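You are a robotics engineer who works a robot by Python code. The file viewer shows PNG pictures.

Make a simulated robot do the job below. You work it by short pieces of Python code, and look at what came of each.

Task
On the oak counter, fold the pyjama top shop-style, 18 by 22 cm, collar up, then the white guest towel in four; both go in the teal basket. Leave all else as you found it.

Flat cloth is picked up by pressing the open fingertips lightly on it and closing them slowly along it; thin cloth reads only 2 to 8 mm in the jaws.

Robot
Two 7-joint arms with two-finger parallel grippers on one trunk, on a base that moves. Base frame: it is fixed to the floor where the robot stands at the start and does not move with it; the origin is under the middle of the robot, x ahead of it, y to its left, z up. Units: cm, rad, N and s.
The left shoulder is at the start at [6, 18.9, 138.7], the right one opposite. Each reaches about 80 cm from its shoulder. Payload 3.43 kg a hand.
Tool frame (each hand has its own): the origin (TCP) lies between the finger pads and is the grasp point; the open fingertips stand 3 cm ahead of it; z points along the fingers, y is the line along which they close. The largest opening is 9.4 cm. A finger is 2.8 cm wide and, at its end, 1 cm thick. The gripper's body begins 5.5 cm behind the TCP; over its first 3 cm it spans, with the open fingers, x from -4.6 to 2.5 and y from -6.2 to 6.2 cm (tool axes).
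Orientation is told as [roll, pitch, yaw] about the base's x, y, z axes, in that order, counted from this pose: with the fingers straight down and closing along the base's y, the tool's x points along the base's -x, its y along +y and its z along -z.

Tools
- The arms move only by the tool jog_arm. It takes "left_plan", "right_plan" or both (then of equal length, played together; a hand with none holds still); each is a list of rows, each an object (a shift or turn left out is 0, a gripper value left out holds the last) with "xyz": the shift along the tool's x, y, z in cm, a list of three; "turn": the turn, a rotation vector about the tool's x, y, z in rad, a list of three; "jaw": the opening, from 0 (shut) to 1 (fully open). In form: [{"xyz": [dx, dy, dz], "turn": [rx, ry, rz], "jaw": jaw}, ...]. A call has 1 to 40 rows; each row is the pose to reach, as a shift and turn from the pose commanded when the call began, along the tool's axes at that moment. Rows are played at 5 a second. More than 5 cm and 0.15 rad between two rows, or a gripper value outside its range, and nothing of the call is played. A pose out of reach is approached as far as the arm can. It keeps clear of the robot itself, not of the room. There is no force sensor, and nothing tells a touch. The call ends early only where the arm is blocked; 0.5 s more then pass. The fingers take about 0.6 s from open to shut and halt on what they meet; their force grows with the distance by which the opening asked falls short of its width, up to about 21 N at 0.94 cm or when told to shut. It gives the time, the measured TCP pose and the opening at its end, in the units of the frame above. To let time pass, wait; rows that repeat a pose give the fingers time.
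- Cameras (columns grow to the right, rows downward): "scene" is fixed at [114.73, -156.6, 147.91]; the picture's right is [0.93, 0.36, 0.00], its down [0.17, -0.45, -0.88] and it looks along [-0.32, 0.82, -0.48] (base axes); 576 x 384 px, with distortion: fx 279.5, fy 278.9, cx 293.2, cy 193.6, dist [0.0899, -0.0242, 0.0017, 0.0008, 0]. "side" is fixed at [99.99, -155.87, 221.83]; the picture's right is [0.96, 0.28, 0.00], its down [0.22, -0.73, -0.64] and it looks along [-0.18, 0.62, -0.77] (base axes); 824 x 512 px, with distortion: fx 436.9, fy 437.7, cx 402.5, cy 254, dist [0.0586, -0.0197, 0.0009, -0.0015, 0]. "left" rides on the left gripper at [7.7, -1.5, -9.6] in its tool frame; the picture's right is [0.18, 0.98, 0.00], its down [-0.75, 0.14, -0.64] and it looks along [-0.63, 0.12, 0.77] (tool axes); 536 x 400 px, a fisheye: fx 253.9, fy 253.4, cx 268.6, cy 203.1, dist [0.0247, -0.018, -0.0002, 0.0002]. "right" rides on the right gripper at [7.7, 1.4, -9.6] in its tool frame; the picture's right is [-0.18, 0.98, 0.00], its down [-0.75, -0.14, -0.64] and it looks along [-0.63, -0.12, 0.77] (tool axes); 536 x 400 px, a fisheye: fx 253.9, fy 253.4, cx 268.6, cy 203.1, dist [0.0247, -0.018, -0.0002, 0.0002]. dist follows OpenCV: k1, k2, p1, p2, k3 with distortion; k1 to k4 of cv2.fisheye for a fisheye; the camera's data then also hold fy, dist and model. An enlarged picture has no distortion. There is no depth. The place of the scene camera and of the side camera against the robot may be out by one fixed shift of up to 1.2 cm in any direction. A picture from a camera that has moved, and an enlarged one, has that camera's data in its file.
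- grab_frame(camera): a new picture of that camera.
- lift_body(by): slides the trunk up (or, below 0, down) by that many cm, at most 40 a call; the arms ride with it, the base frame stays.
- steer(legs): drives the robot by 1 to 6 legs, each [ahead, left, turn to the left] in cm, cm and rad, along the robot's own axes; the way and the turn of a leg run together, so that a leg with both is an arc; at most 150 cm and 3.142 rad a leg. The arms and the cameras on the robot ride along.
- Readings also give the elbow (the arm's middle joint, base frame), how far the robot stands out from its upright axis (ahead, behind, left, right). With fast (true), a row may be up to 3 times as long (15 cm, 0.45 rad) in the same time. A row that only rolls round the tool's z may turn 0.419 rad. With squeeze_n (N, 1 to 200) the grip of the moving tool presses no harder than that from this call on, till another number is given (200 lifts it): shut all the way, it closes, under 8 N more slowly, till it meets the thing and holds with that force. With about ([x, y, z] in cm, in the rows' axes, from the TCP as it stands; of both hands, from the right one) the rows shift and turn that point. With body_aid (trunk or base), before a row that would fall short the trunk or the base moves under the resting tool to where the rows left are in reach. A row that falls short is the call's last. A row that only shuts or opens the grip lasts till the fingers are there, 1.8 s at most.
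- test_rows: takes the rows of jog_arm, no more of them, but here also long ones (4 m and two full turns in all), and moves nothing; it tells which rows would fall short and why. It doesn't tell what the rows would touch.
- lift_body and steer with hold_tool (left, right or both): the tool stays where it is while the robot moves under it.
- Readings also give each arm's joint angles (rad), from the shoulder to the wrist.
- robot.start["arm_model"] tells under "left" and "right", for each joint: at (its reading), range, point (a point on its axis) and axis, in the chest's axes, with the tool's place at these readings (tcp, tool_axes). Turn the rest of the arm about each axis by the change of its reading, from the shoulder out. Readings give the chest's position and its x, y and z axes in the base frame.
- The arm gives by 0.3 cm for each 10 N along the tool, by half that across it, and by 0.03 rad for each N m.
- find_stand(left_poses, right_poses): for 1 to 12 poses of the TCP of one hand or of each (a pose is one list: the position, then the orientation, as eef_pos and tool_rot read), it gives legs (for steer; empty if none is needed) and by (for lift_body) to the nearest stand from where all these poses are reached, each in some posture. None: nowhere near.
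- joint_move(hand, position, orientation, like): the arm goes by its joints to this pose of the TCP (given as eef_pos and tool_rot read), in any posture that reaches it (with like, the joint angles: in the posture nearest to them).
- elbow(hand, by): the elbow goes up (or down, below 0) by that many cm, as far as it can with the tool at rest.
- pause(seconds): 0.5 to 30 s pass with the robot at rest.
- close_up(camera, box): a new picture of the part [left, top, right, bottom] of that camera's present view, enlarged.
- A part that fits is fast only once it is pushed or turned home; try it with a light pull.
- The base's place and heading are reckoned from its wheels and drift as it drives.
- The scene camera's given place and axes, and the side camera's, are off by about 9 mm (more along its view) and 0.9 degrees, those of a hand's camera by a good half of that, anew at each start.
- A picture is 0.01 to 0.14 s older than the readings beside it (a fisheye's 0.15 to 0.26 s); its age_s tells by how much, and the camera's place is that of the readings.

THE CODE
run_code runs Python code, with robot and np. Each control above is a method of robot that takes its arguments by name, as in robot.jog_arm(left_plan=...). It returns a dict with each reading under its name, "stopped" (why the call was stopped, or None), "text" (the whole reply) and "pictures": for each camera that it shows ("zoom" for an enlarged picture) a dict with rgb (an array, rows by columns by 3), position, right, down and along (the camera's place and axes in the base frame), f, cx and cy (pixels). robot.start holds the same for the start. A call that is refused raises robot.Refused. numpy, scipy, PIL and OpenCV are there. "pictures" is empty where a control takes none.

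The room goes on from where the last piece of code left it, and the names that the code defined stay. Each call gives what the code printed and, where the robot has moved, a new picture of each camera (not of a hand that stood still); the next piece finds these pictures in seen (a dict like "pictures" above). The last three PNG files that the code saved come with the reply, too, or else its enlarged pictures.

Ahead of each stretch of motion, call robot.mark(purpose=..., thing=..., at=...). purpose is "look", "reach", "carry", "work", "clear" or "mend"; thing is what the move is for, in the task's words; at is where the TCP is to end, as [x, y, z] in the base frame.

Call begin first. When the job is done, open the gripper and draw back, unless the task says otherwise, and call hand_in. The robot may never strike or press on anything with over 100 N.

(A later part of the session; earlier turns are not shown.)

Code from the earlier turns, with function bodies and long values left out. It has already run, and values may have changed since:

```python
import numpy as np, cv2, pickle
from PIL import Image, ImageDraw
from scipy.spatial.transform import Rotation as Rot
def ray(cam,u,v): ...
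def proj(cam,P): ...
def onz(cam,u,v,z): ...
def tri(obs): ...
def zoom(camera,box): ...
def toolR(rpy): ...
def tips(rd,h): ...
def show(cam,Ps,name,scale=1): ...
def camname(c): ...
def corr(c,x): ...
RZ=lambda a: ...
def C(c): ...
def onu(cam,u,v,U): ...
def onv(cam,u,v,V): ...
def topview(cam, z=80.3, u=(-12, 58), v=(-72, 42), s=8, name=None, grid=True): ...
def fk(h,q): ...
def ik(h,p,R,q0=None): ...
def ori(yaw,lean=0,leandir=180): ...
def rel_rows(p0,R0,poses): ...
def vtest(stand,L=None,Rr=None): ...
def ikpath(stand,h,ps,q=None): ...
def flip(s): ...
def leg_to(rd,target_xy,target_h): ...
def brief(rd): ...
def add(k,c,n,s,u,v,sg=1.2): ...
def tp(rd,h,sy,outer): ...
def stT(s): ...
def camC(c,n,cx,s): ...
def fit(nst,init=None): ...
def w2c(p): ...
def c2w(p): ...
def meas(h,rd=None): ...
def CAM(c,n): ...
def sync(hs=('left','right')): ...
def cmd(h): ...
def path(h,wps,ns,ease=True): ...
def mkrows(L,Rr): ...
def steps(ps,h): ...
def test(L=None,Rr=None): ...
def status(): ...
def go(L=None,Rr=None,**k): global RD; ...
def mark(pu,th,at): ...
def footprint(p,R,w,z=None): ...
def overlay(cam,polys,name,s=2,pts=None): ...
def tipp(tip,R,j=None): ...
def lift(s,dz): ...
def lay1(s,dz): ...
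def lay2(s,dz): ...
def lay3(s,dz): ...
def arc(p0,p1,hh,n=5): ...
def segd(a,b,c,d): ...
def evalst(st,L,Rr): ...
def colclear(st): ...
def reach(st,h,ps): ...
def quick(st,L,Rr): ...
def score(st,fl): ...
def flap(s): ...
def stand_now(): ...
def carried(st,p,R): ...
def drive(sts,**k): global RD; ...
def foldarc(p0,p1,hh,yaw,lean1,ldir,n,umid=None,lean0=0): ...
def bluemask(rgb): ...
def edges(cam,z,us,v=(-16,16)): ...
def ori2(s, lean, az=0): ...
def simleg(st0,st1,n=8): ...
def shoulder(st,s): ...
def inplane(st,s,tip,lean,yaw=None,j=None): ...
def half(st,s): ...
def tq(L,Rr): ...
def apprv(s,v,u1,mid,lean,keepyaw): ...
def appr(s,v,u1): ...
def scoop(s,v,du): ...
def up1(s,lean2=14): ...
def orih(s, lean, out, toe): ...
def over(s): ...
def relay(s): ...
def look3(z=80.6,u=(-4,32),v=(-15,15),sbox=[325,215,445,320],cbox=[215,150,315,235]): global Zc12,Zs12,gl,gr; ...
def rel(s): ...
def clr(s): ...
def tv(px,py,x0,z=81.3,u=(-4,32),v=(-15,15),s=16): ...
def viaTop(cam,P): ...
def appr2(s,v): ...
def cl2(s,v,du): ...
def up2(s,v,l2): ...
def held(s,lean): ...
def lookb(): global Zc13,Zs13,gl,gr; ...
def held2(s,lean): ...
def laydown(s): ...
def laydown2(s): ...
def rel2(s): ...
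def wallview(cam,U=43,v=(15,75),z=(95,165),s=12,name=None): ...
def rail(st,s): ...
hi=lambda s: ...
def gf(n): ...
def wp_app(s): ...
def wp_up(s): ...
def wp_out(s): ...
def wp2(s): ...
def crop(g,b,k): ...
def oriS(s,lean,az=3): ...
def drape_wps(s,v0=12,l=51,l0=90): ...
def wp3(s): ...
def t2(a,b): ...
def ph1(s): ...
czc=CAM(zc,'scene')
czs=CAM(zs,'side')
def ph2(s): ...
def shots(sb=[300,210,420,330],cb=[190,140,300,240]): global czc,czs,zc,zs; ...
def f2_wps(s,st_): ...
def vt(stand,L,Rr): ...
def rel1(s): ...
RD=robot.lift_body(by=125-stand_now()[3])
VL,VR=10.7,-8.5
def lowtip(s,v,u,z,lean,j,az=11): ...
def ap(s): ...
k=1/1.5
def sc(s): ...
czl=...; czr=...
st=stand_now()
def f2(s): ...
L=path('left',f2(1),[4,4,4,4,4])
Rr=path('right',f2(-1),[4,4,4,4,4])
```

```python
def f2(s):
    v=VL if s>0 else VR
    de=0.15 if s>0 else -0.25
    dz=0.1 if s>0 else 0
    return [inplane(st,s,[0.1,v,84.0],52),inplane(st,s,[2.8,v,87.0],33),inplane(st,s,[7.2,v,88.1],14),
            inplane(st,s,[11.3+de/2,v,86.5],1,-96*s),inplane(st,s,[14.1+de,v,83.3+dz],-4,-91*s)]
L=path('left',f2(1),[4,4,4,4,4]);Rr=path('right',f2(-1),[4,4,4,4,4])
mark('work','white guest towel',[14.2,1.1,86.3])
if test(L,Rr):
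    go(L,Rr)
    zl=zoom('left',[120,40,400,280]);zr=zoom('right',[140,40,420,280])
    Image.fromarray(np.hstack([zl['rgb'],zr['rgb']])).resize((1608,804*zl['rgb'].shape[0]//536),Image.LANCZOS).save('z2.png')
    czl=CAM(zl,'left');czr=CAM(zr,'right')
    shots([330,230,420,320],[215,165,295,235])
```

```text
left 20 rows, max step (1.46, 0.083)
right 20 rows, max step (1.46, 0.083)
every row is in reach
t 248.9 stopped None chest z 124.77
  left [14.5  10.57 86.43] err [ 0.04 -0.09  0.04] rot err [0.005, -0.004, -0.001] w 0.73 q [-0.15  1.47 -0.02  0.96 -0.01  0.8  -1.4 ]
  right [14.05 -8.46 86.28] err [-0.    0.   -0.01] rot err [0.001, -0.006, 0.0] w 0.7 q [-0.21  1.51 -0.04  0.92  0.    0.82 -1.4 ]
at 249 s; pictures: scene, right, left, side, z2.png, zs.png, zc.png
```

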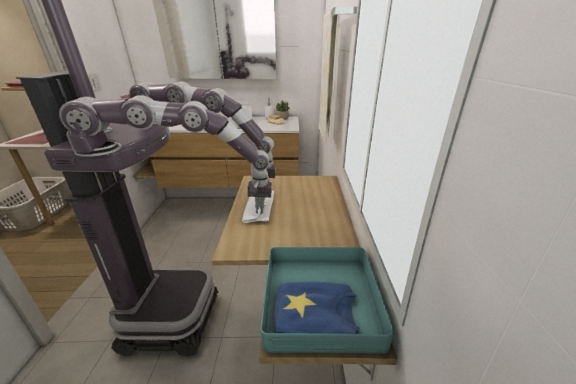

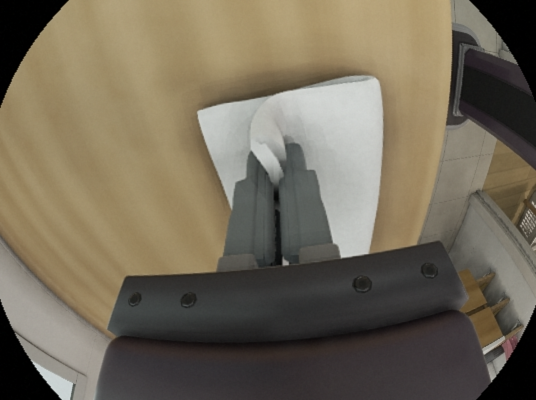

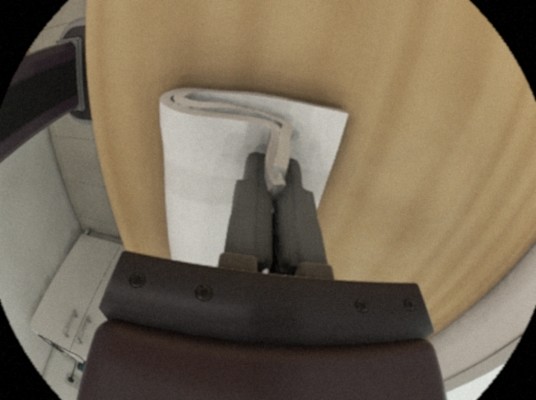

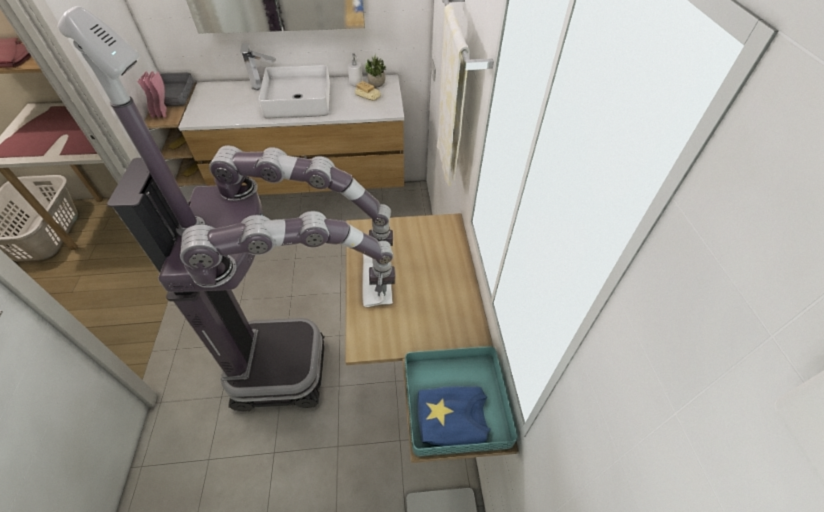

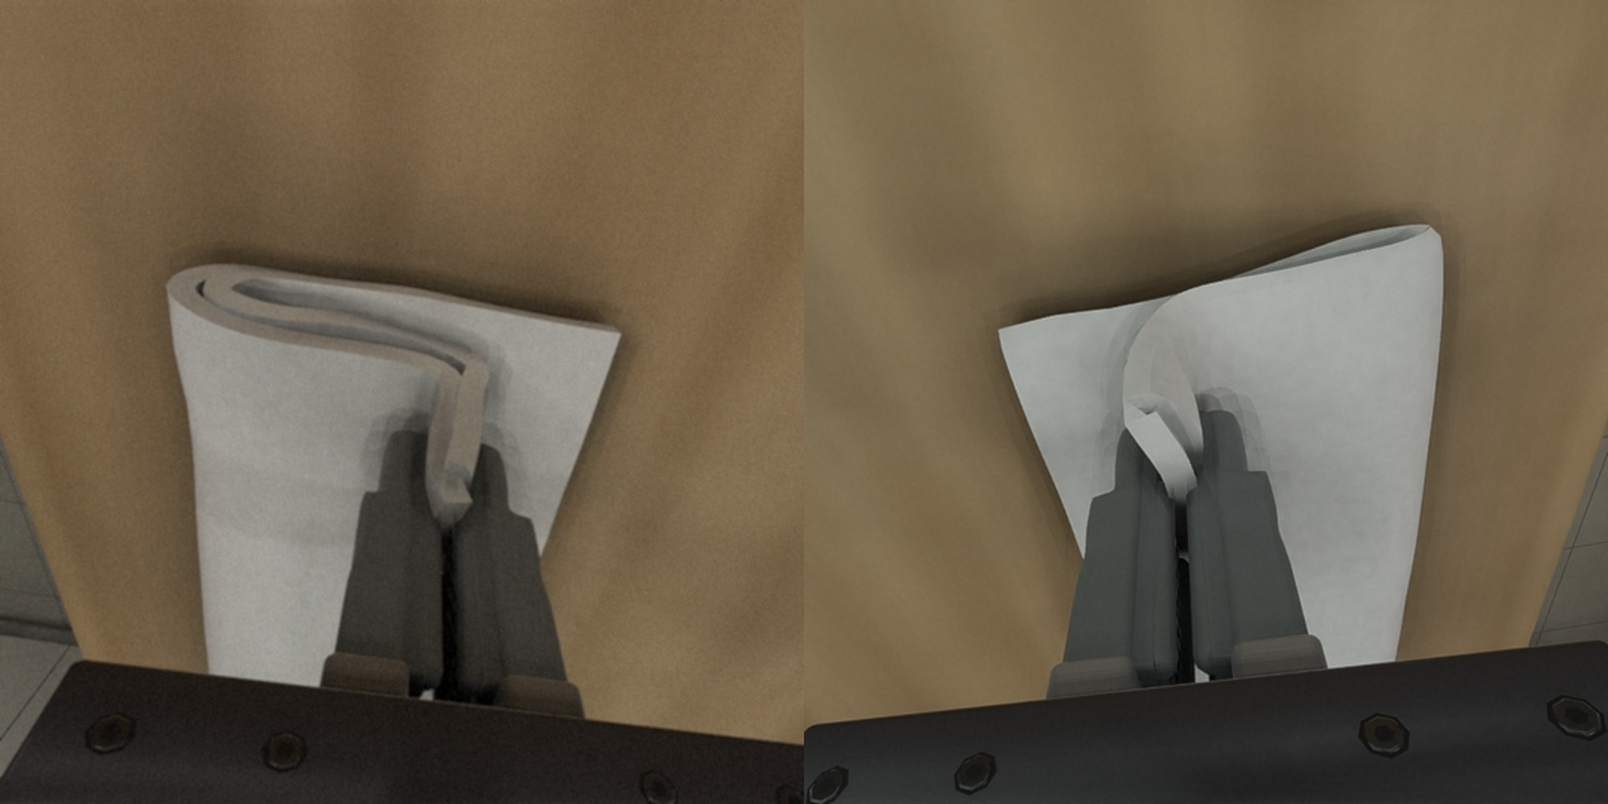

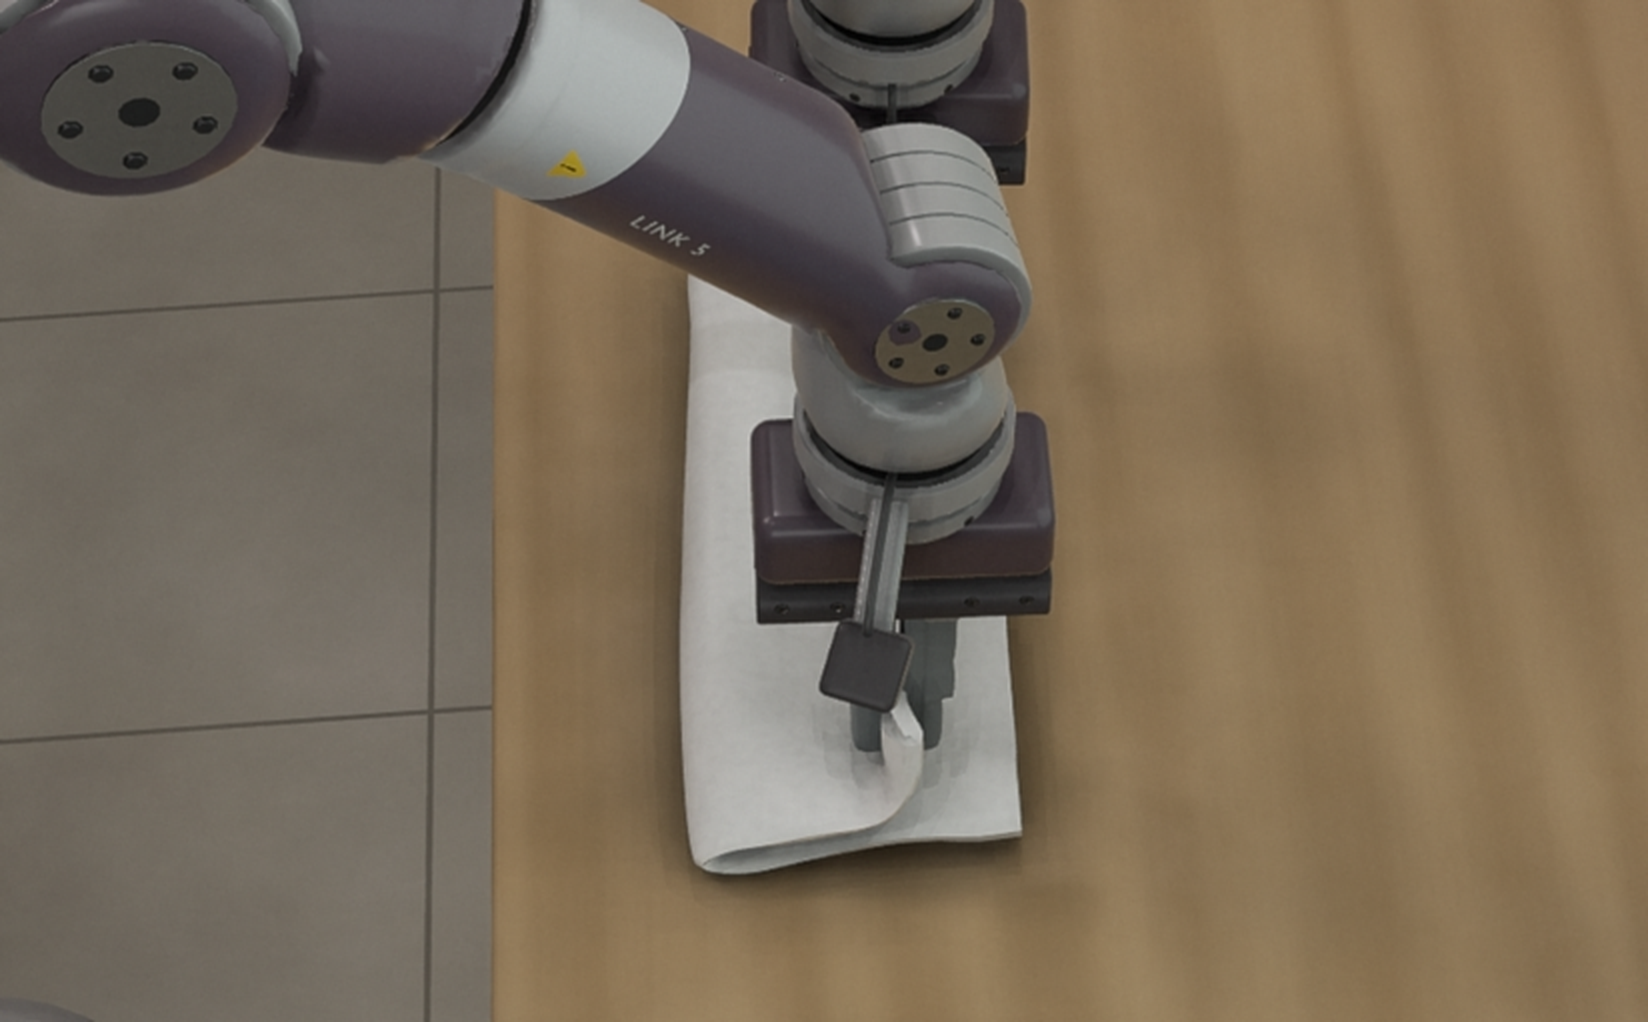

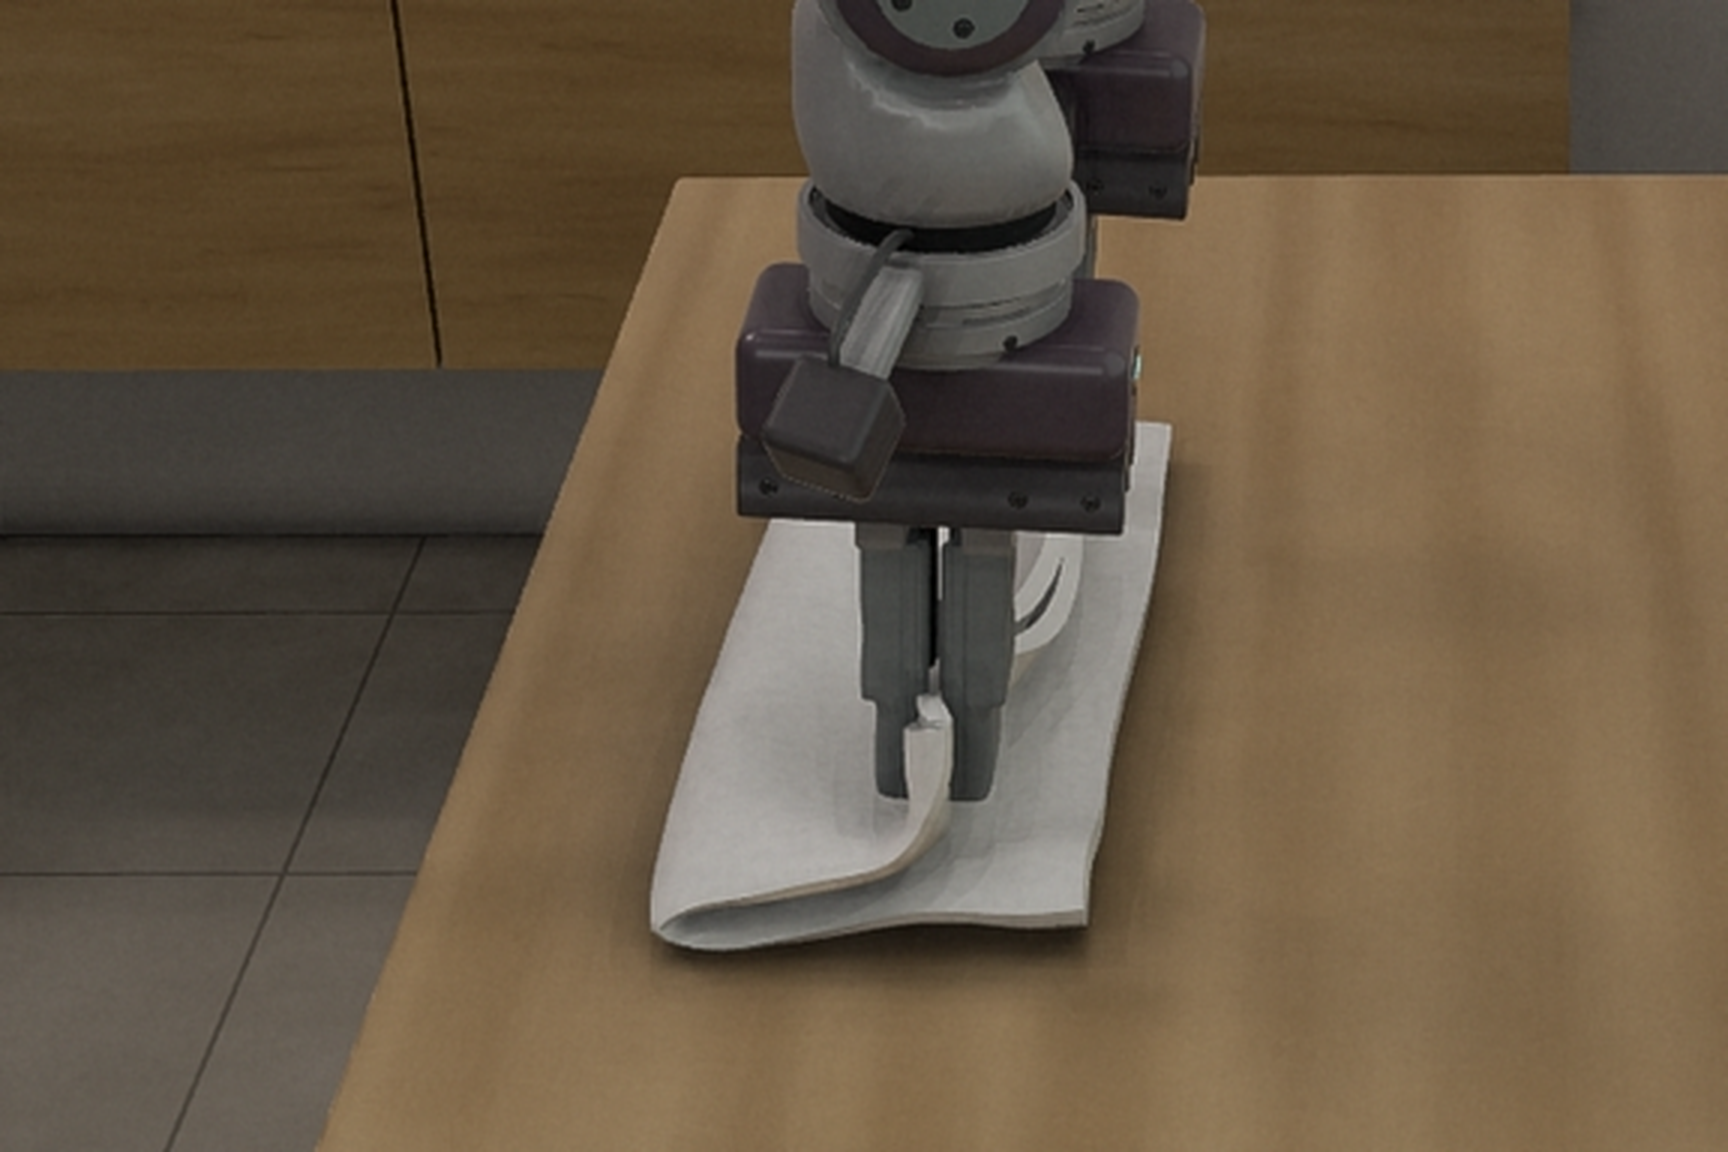

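```python
def plen(P): P=np.array(P);return np.linalg.norm(np.diff(P,axis=0),axis=1).sum()
print('crease-end spine',t2((703,865),(657,928)),'far corner',t2((1020,831),(1087,912)),'lip corner',t2((908,737),(927,727)))
up=[onv(czc,x/3,y/3,-12.7) for x,y in[(657,928),(680,909),(750,893),(880,868),(922,828),(933,780),(928,727)]]
lo=[onv(czc,x/3,y/3,-12.9) for x,y in[(657,928),(680,943),(720,946),(850,922),(940,916),(1087,916)]]
print(np.round(up,1),plen(up),plen(lo))
k=1/1.5
upL=[onv(czl,x*k,y*k,13.4) for x,y in[(183,288),(215,320),(300,342),(400,358),(445,385),(440,470),(445,505)]]
loL=[onv(czl,x*k,y*k,13.4) for x,y in[(183,288),(220,270),(300,276),(450,298),(615,324)]]
print(np.round(upL,1),np.round(loL,1),plen(upL),plen(loL))
print('spine',[onz(czs,x/2,y/2,81.5).round(2) for x,y in[(688,290),(688,380),(682,550),(680,700),(692,850)]])
print('far edge',[onz(czs,x/2,y/2,81.1).round(2) for x,y in[(1007,630),(1014,720)]],onz(czc,1171/3,425/3,81.2).round(2))
```

```text
crease-end spine (array([  7.03, -12.99,  81.17]), [0.07, 0.07]) far corner (array([ 17.82, -12.64,  81.35]), [0.03, 0.03]) lip corner (array([ 14.17, -12.24,  86.67]), [0.1, 0.1])
[[  6.9 -12.7  80.9]
 [  7.5 -12.7  81.5]
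 [  9.3 -12.7  82. ]
 [ 12.7 -12.7  82.7]
 [ 13.8 -12.7  83.9]
 [ 14.2 -12.7  85.4]
 [ 14.2 -12.7  86.9]] 10.832200962076797 11.192538579406024
[[ 6.9 13.4 81.2]
 [ 8.4 13.4 83. ]
 [10.5 13.4 83.3]
 [12.9 13.4 83. ]
 [14.1 13.4 84.1]
 [14.2 13.4 87.8]
 [14.4 13.4 88.9]] [[ 6.9 13.4 81.2]
 [ 7.  13.4 78.9]
 [ 9.1 13.4 77.8]
 [13.8 13.4 76.8]
 [19.7 13.4 75.7]] 13.310835492953657 15.440496790404874
spine [array([ 7.22, 12.08, 81.5 ]), array([ 7.12,  7.81, 81.5 ]), array([ 6.72,  0.11, 81.5 ]), array([ 6.5 , -6.35, 81.5 ]), array([  6.76, -12.55,  81.5 ])]
far edge [array([17.91, -4.08, 81.1 ]), array([17.9 , -7.91, 81.1 ])] [18.35 14.15 81.2 ]
at 249 s; pictures: none, as the robot has not moved
```

```python
def rl2(s):
    v=VL if s>0 else VR
    u1=14.95 if s>0 else 14.3
    dz=0.1 if s>0 else 0
    return [inplane(st,s,[u1,v,83.1+dz],-4,-91*s,0.0),inplane(st,s,[u1+0.1,v,83.1+dz],-4,-91*s,0.09),inplane(st,s,[u1+2.2,v,83.15+dz],-1,-91*s,0.5)]
L=path('left',rl2(1),[2,1,5]);Rr=path('right',rl2(-1),[2,1,5])
mark('clear','white guest towel',[16.9,1.1,86.2])
if test(L,Rr):
    go(L,Rr)
    zl=zoom('left',[100,40,400,280]);zr=zoom('right',[140,40,440,280])
    Image.fromarray(np.hstack([zl['rgb'],zr['rgb']])).resize((1608,804*zl['rgb'].shape[0]//536),Image.LANCZOS).save('z2.png')
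    czl=CAM(zl,'left');czr=CAM(zr,'right')
    shots([330,230,420,320],[215,165,295,235])
```

```text
left 8 rows, max step (0.5, 0.01)
right 8 rows, max step (0.5, 0.01)
every row is in reach
t 251.6 stopped None chest z 124.77
  left [17.27 10.55 86.24] err [ 0.06 -0.14 -0.01] rot err [0.001, 0.001, -0.001] w 4.72 q [-0.14  1.57 -0.07  0.81  0.    0.85 -1.42]
  right [16.51 -8.49 86.23] err [-0.04  0.    0.08] rot err [0.003, -0.001, 0.002] w 4.72 q [-0.2   1.59 -0.09  0.79  0.    0.86 -1.42]
at 252 s; pictures: scene, right, left, side, z2.png, zs.png, zc.png
```

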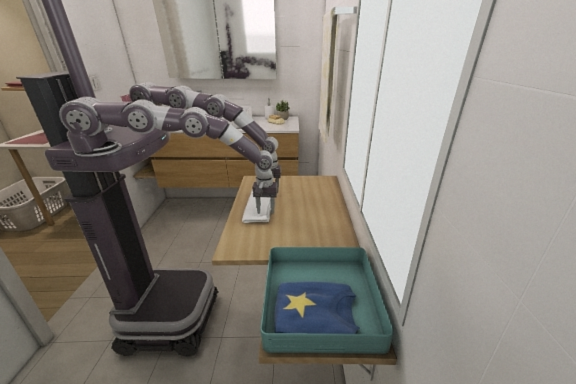

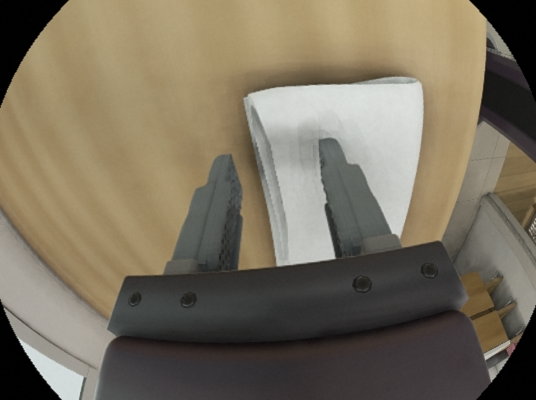

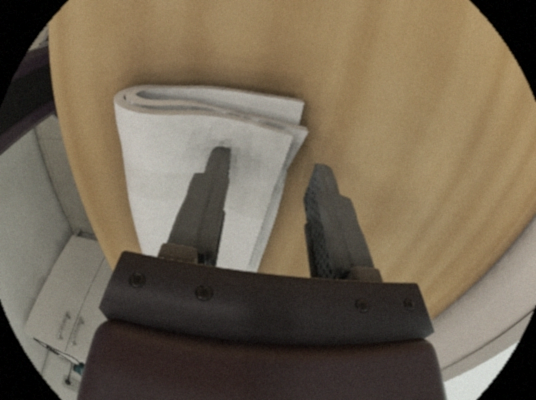

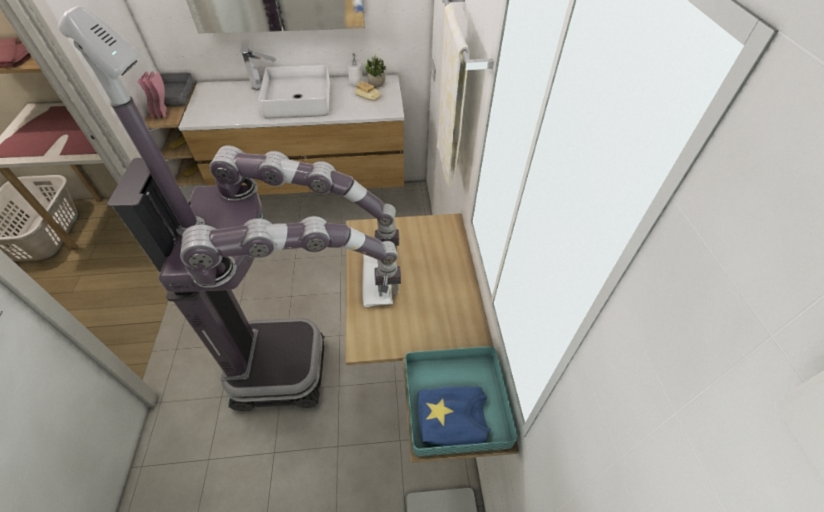

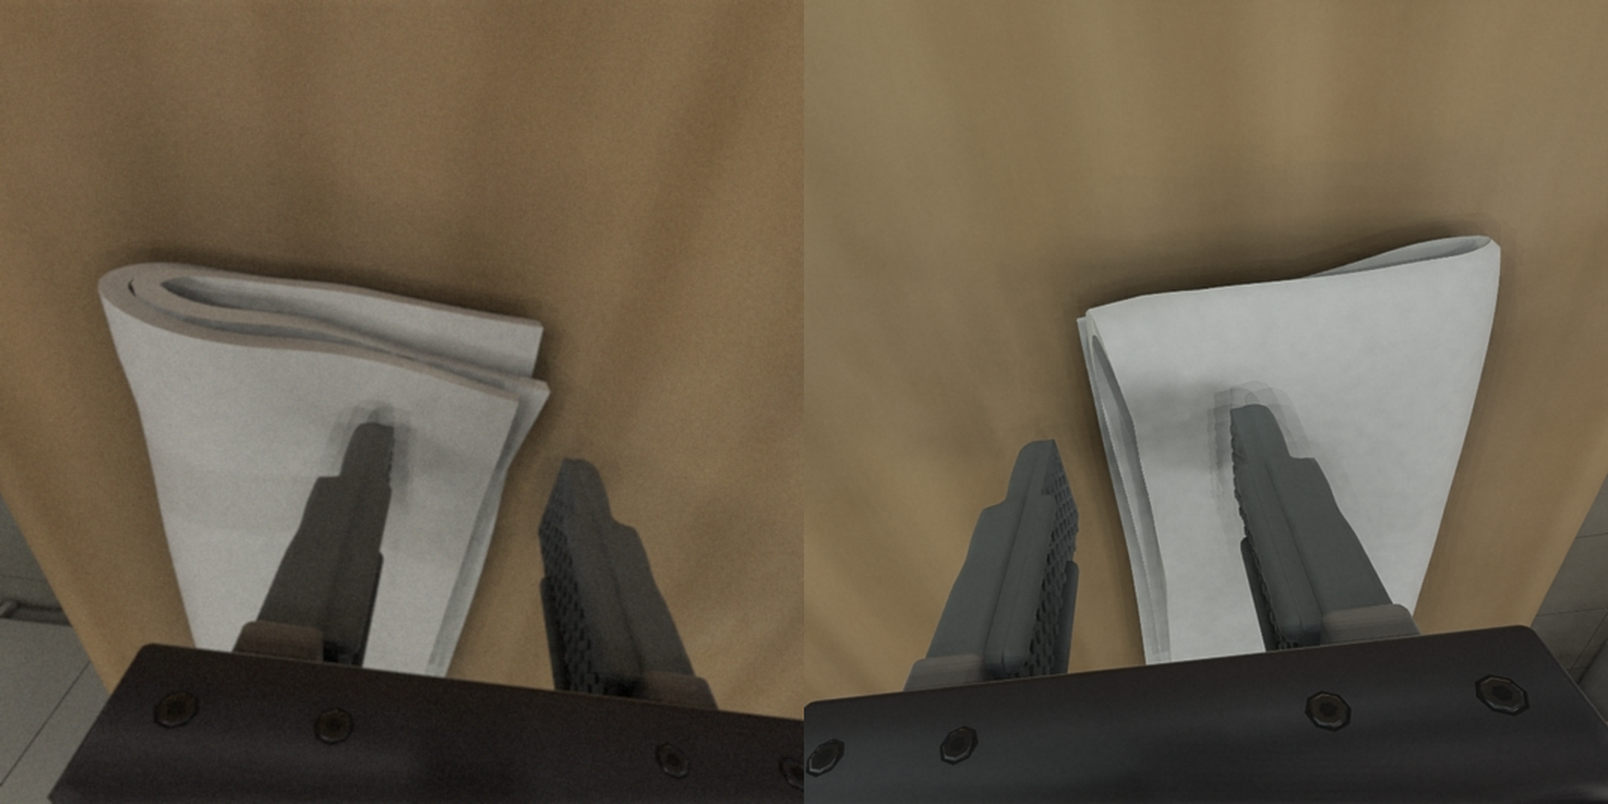

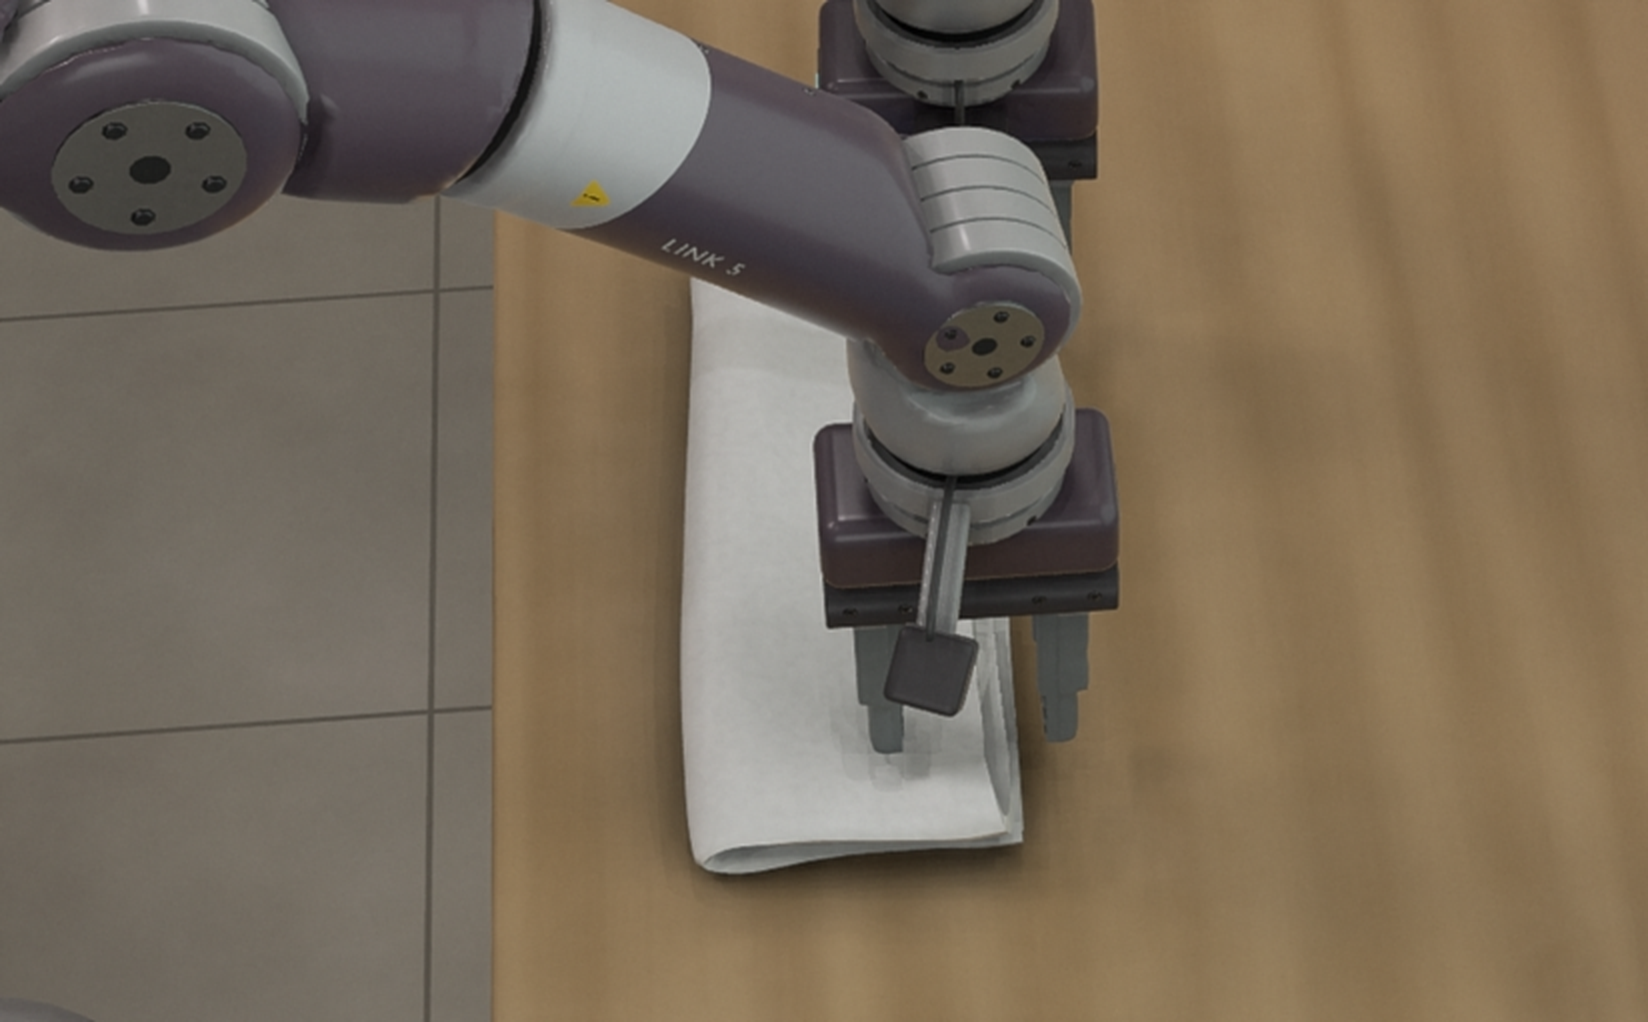

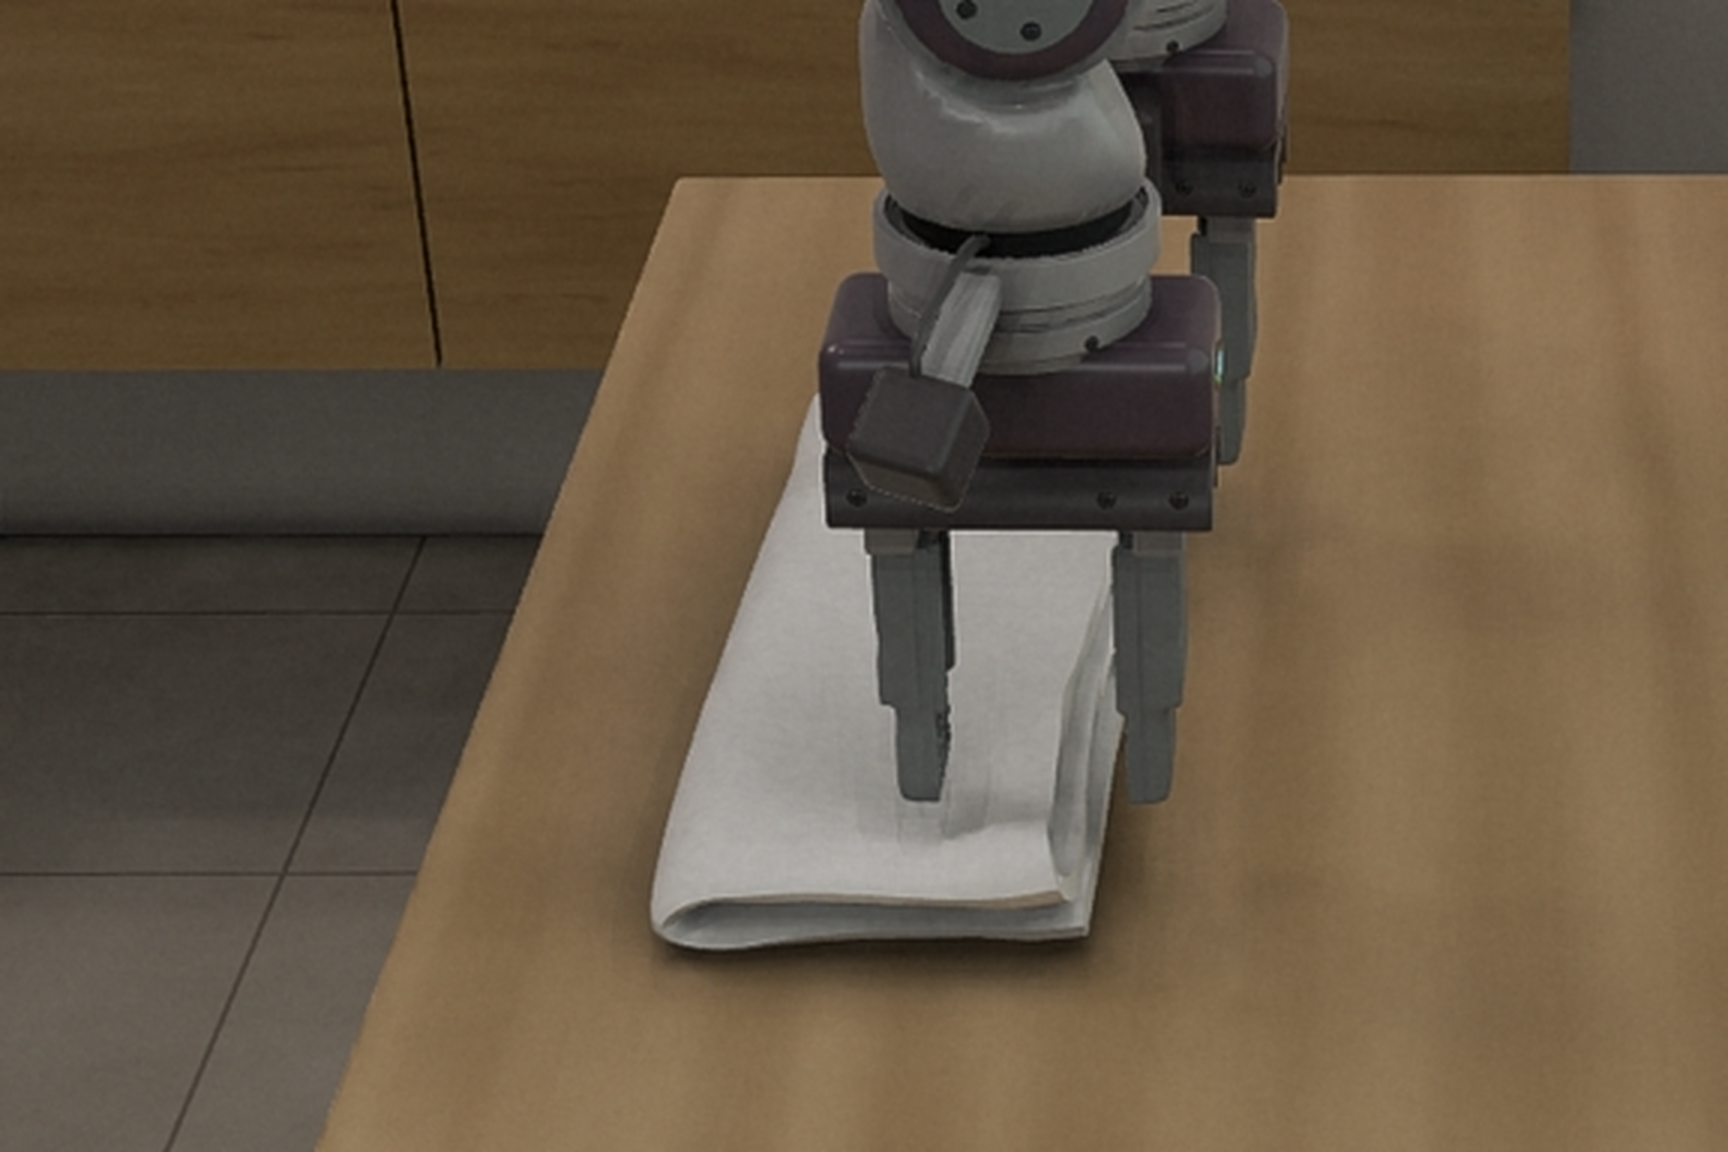

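```python
k=1/1.5
print('hem end: lower inner corner',onz(czl,542*k,328*k,81.1).round(2),'3rd layer',onz(czl,549*k,392*k,81.8).round(2),'top layer',onz(czl,517*k,402*k,82.3).round(2))
def Rpick(s,toe=12): return ori2(s,68,toe*s)      # both hands parallel, wrists toward +v
def Rheld(s,lean,phi,toe=12):
    return RZ(np.radians(phi))@Rot.from_rotvec([0,np.radians(68-lean),0]).as_matrix()@Rpick(s,toe)
def pair(s,c,lean,phi,half=7.8,j=None,toe=12):
    return tipp(np.array(c,float)+RZ(np.radians(phi))@[0,half*s,0],Rheld(s,lean,phi,toe),j)
print(Rheld(1,40,90)[:,2],Rheld(-1,40,90)[:,2])
def lay(s,toe=12): return [pair(s,[35.6,-41,99],35,90,toe=toe),pair(s,[35.6,-40.5,89],32,90,toe=toe),pair(s,[35.6,-44.7,82.8],42,90,toe=toe),pair(s,[35.6,-49,88],42,90,toe=toe)]
for stand in [(-16,-55,0,125),(-17,-62,15,125),(-18,-68,25,125),(-21,-72,35,125),(-21,-80,40,125),(-21,-85,50,125),(-18,-68,25,118)]:
    print(stand,vt(stand,lay(1),lay(-1)))
    for h,s in(('left',1),('right',-1)):
        res=ikpath(stand,h,lay(s),np.array([-0.2,0.9,0.5,1.7,0,-0.8,-1.57]))
        print('  ',h,[round(float(o[1]),1) for o in res],np.round(res[0][0],2),np.round(res[2][0],2))
```

```text
hem end: lower inner corner [18.54 14.46 81.1 ] 3rd layer [19.11 12.95 81.8 ] top layer [18.18 12.68 82.3 ]
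[ 0.19  0.62 -0.76] [ 0.19  0.62 -0.76]
(-16, -55, 0, 125) left hand would fall short: row 3, 4 (row 3: the arm would meet the other arm; short by 3.6 cm and 0.087 rad; another posture | right hand would fall short: row 3, 4 (row 3: joint 4, 7 at its end (1 is at the shoulder); short by 7.1 cm and 0.157 rad; an
   left [0.0, 0.0, 0.0, 0.0] [-0.5   0.76  0.22  1.84  2.11 -0.74 -1.86] [-0.62  1.34  0.22  1.35  2.12 -0.85 -1.74]
   right [0.0, 0.0, 0.0, 0.0] [-0.38  1.19 -0.02  1.16 -2.2  -0.58 -0.22] [-0.27  1.62  0.07  0.77 -1.87 -0.65 -0.63]
(-17, -62, 15, 125) left hand would fall short: row 4 (row 4: the arm would meet the other arm; short by 5.6 cm and 0.0 rad; the last pose is in  | right hand would fall short: row 3, 4 (row 3: joint 4, 7 at its end (1 is at the shoulder); short by 6.0 cm and 0.14 rad; ano
   left [0.0, 0.0, 0.0, 0.0] [-0.56  0.83  0.17  1.71  2.05 -0.73 -2.04] [-0.69  1.39  0.18  1.26  2.01 -0.84 -1.87]
   right [0.0, 0.0, 0.0, 0.0] [-0.23  1.15 -0.02  1.25 -2.12 -0.49 -0.22] [-0.13  1.51  0.18  0.87 -1.66 -0.56 -0.77]
(-18, -68, 25, 125) left hand would fall short: row 4 (row 4: the arm would meet the other arm; short by 3.1 cm and 0.0 rad; the last pose is in  | right hand would fall short: row 3, 4 (row 3: joint 4, 7 at its end (1 is at the shoulder); short by 4.5 cm and 0.105 rad; an
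   left [0.0, 0.0, 0.0, 0.0] [-0.57  0.91  0.13  1.59  2.04 -0.71 -2.22] [-0.7   1.44  0.14  1.16  1.95 -0.82 -2.01]
   right [0.0, 0.0, 0.0, 0.0] [-0.14  1.18 -0.04  1.22 -2.16 -0.45 -0.12] [-0.04  1.47  0.28  0.78 -1.64 -0.51 -0.71]
(-21, -72, 35, 125) left hand would fall short: row 4 (row 4: the arm would meet the other arm; short by 2.8 cm and 0.0 rad; the last pose is in  | right hand would fall short: row 3, 4 (row 3: joint 4, 7 at its end (1 is at the shoulder); short by 3.4 cm and 0.087 rad; an
   left [0.0, 0.0, 0.0, 0.0] [-0.63  1.08  0.06  1.28  2.19 -0.76 -2.53] [-0.75  1.64  0.01  0.82  2.08 -0.88 -2.35]
   right [0.0, 0.0, 0.0, 0.0] [ 0.02  1.23 -0.05  1.13 -2.26 -0.48  0.01] [ 0.11  1.52  0.31  0.62 -1.78 -0.51 -0.52]
(-21, -80, 40, 125) right hand would fall short: row 2, 4 (row 2: the arm is stretched; short by 1.3 cm and 0.0 rad; another posture of the arm r
   left [0.0, 0.0, 0.0, 0.0] [-0.55  1.17  0.01  1.16  2.22 -0.72 -2.73] [-0.67  1.71 -0.02  0.71  2.06 -0.82 -2.52]
   right [0.0, 0.4, 0.0, 0.0] [-0.    1.38 -0.1   0.84 -2.52 -0.54  0.38] [ 0.08  1.82  0.22  0.06 -2.28 -0.59  0.14]
(-21, -85, 50, 125) left hand would fall short: row 3, 4 (row 3: the arm is stretched; short by 6.9 cm and 0.157 rad; the last pose is in reach w | right hand would fall short: row 2, 4 (row 2: the arm is stretched; short by 1.7 cm and 0.0 rad; another posture of the arm r
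   left [0.6, 1.2, 1.2, 0.4] [-0.62  1.42 -0.21  0.96  2.32 -0.76 -2.97] [-0.72  2.   -0.21  0.34  2.22 -0.85 -2.89]
   right [0.0, 0.5, 0.0, 1.4] [ 0.13  1.33  0.03  0.74  0.57  0.54 -2.68] [ 0.21  1.8   0.25  0.06  0.86  0.55 -2.96]
(-18, -68, 25, 118) left hand would fall short: row 4 (row 4: the arm would meet the other arm; short by 4.1 cm and 0.0 rad; the last pose is in  | right hand would fall short: row 3, 4 (row 3: joint 4, 7 at its end (1 is at the shoulder); short by 3.1 cm and 0.07 rad; ano
   left [0.0, 0.0, 0.0, 0.0] [-0.57  0.75  0.11  1.63  2.17 -0.78 -2.39] [-0.7   1.2   0.2   1.31  1.98 -0.83 -2.04]
   right [0.0, 0.0, 0.0, 0.0] [-0.14  1.02 -0.03  1.25 -2.33 -0.52  0.08] [-0.04  1.19  0.41  0.92 -1.66 -0.51 -0.68]
at 252 s; pictures: scene, side
```

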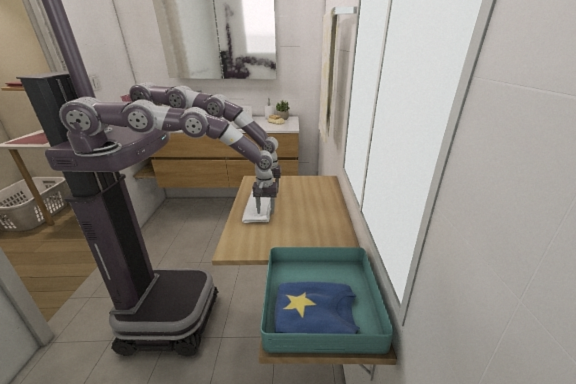

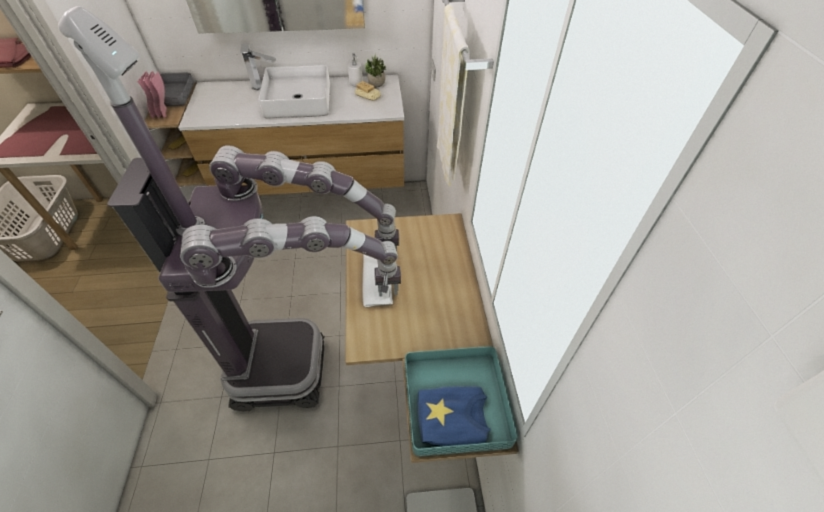

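```python
def vt2(seq,full=False):
    ch=np.array(RD['chest position']);CA=np.array(RD['chest axes']).T;kw={}
    for i,h in((1,'left'),(2,'right')):
        pp=[]
        for e in seq:
            u,v,psi,zs=e[0];Q=RZ(np.radians(psi));p=e[i]
            pp.append((CA@(Q.T@(np.array(p[0])-[u,v,zs]))+ch,CA@Q.T@p[1]))
        kw[h+'_plan']=rel_rows(np.array(RD[h+'_eef_pos']),toolR(RD[h+'_tool_rot']),pp)
    try: t=robot.test_rows(**kw)['text']
    except robot.Refused as e: t='REF '+str(e)
    return t if full else ' | '.join(x[:118] for x in t.split('\n'))
def chain(stand,toe,half,lean,uC=35.6):
    seq=[]
    both=lambda S,f:seq.append((S,f(1),f(-1)))
    both(st,lambda s:inplane(st,s,[3,0.6+half*s,85],5))
    both(st,lambda s:inplane(st,s,[-3,0.6+half*s,86],48))
    both(st,lambda s:pair(s,[-0.7,0.6,81],68,0,half,toe=toe))
    both(st,lambda s:pair(s,[6,0.6,99],45,0,half,toe=toe))
    both(stand,lambda s:pair(s,[uC-6,-41,99],42,(90+stand[2])/2,half,toe=toe))
    both(stand,lambda s:pair(s,[uC,-40.5,97],lean-4,90,half,toe=toe))
    both(stand,lambda s:pair(s,[uC,-40.5,89],lean-4,90,half,toe=toe))
    both(stand,lambda s:pair(s,[uC,-44.7,82.8],lean,90,half,toe=toe))
    both(stand,lambda s:pair(s,[uC,-47.5,87],lean,90,half,toe=toe))
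    return seq
for stand in [(-19,-72,28,120),(-20,-76,35,118),(-20,-74,32,112),(-21,-78,42,115)]:
    for toe,half,lean in [(12,7.8,42),(12,8.5,35),(5,8,38)]:
        print(stand,toe,half,lean,vt2(chain(stand,toe,half,lean)))
```

```text
(-19, -72, 28, 120) 12 7.8 42 left hand would fall short: row 3 (row 3: the arm would meet the other arm; short by 1.9 cm and 0.105 rad; the last po
(-19, -72, 28, 120) 12 8.5 35 left hand would fall short: row 3 (row 3: the arm would meet the other arm; short by 0.7 cm and 0.035 rad; the last po
(-19, -72, 28, 120) 5 8 38 left hand would fall short: row 3 (row 3: the arm would meet the other arm; short by 2.4 cm and 0.157 rad; the last po
(-20, -76, 35, 118) 12 7.8 42 right hand would fall short: row 8, 9 (row 8: joint 4, 7 at its end (1 is at the shoulder); short by 1.1 cm and 0.017 
(-20, -76, 35, 118) 12 8.5 35 every row is in reach
(-20, -76, 35, 118) 5 8 38 left hand would fall short: row 3 (row 3: the arm would meet the other arm; short by 2.4 cm and 0.157 rad; the last po
(-20, -74, 32, 112) 12 7.8 42 left hand would fall short: row 3 (row 3: the arm would meet the other arm; short by 1.9 cm and 0.105 rad; the last po
(-20, -74, 32, 112) 12 8.5 35 left hand would fall short: row 3 (row 3: the arm would meet the other arm; short by 0.7 cm and 0.035 rad; the last po
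(-20, -74, 32, 112) 5 8 38 left hand would fall short: row 3 (row 3: the arm would meet the other arm; short by 2.4 cm and 0.157 rad; the last po
(-21, -78, 42, 115) 12 7.8 42 right hand would fall short: row 9 (row 9: joint 4, 7 at its end (1 is at the shoulder); short by 3.4 cm and 0.017 rad
(-21, -78, 42, 115) 12 8.5 35 every row is in reach
(-21, -78, 42, 115) 5 8 38 left hand would fall short: row 3 (row 3: the arm would meet the other arm; short by 2.4 cm and 0.157 rad; the last po
at 252 s; pictures: scene, side
```

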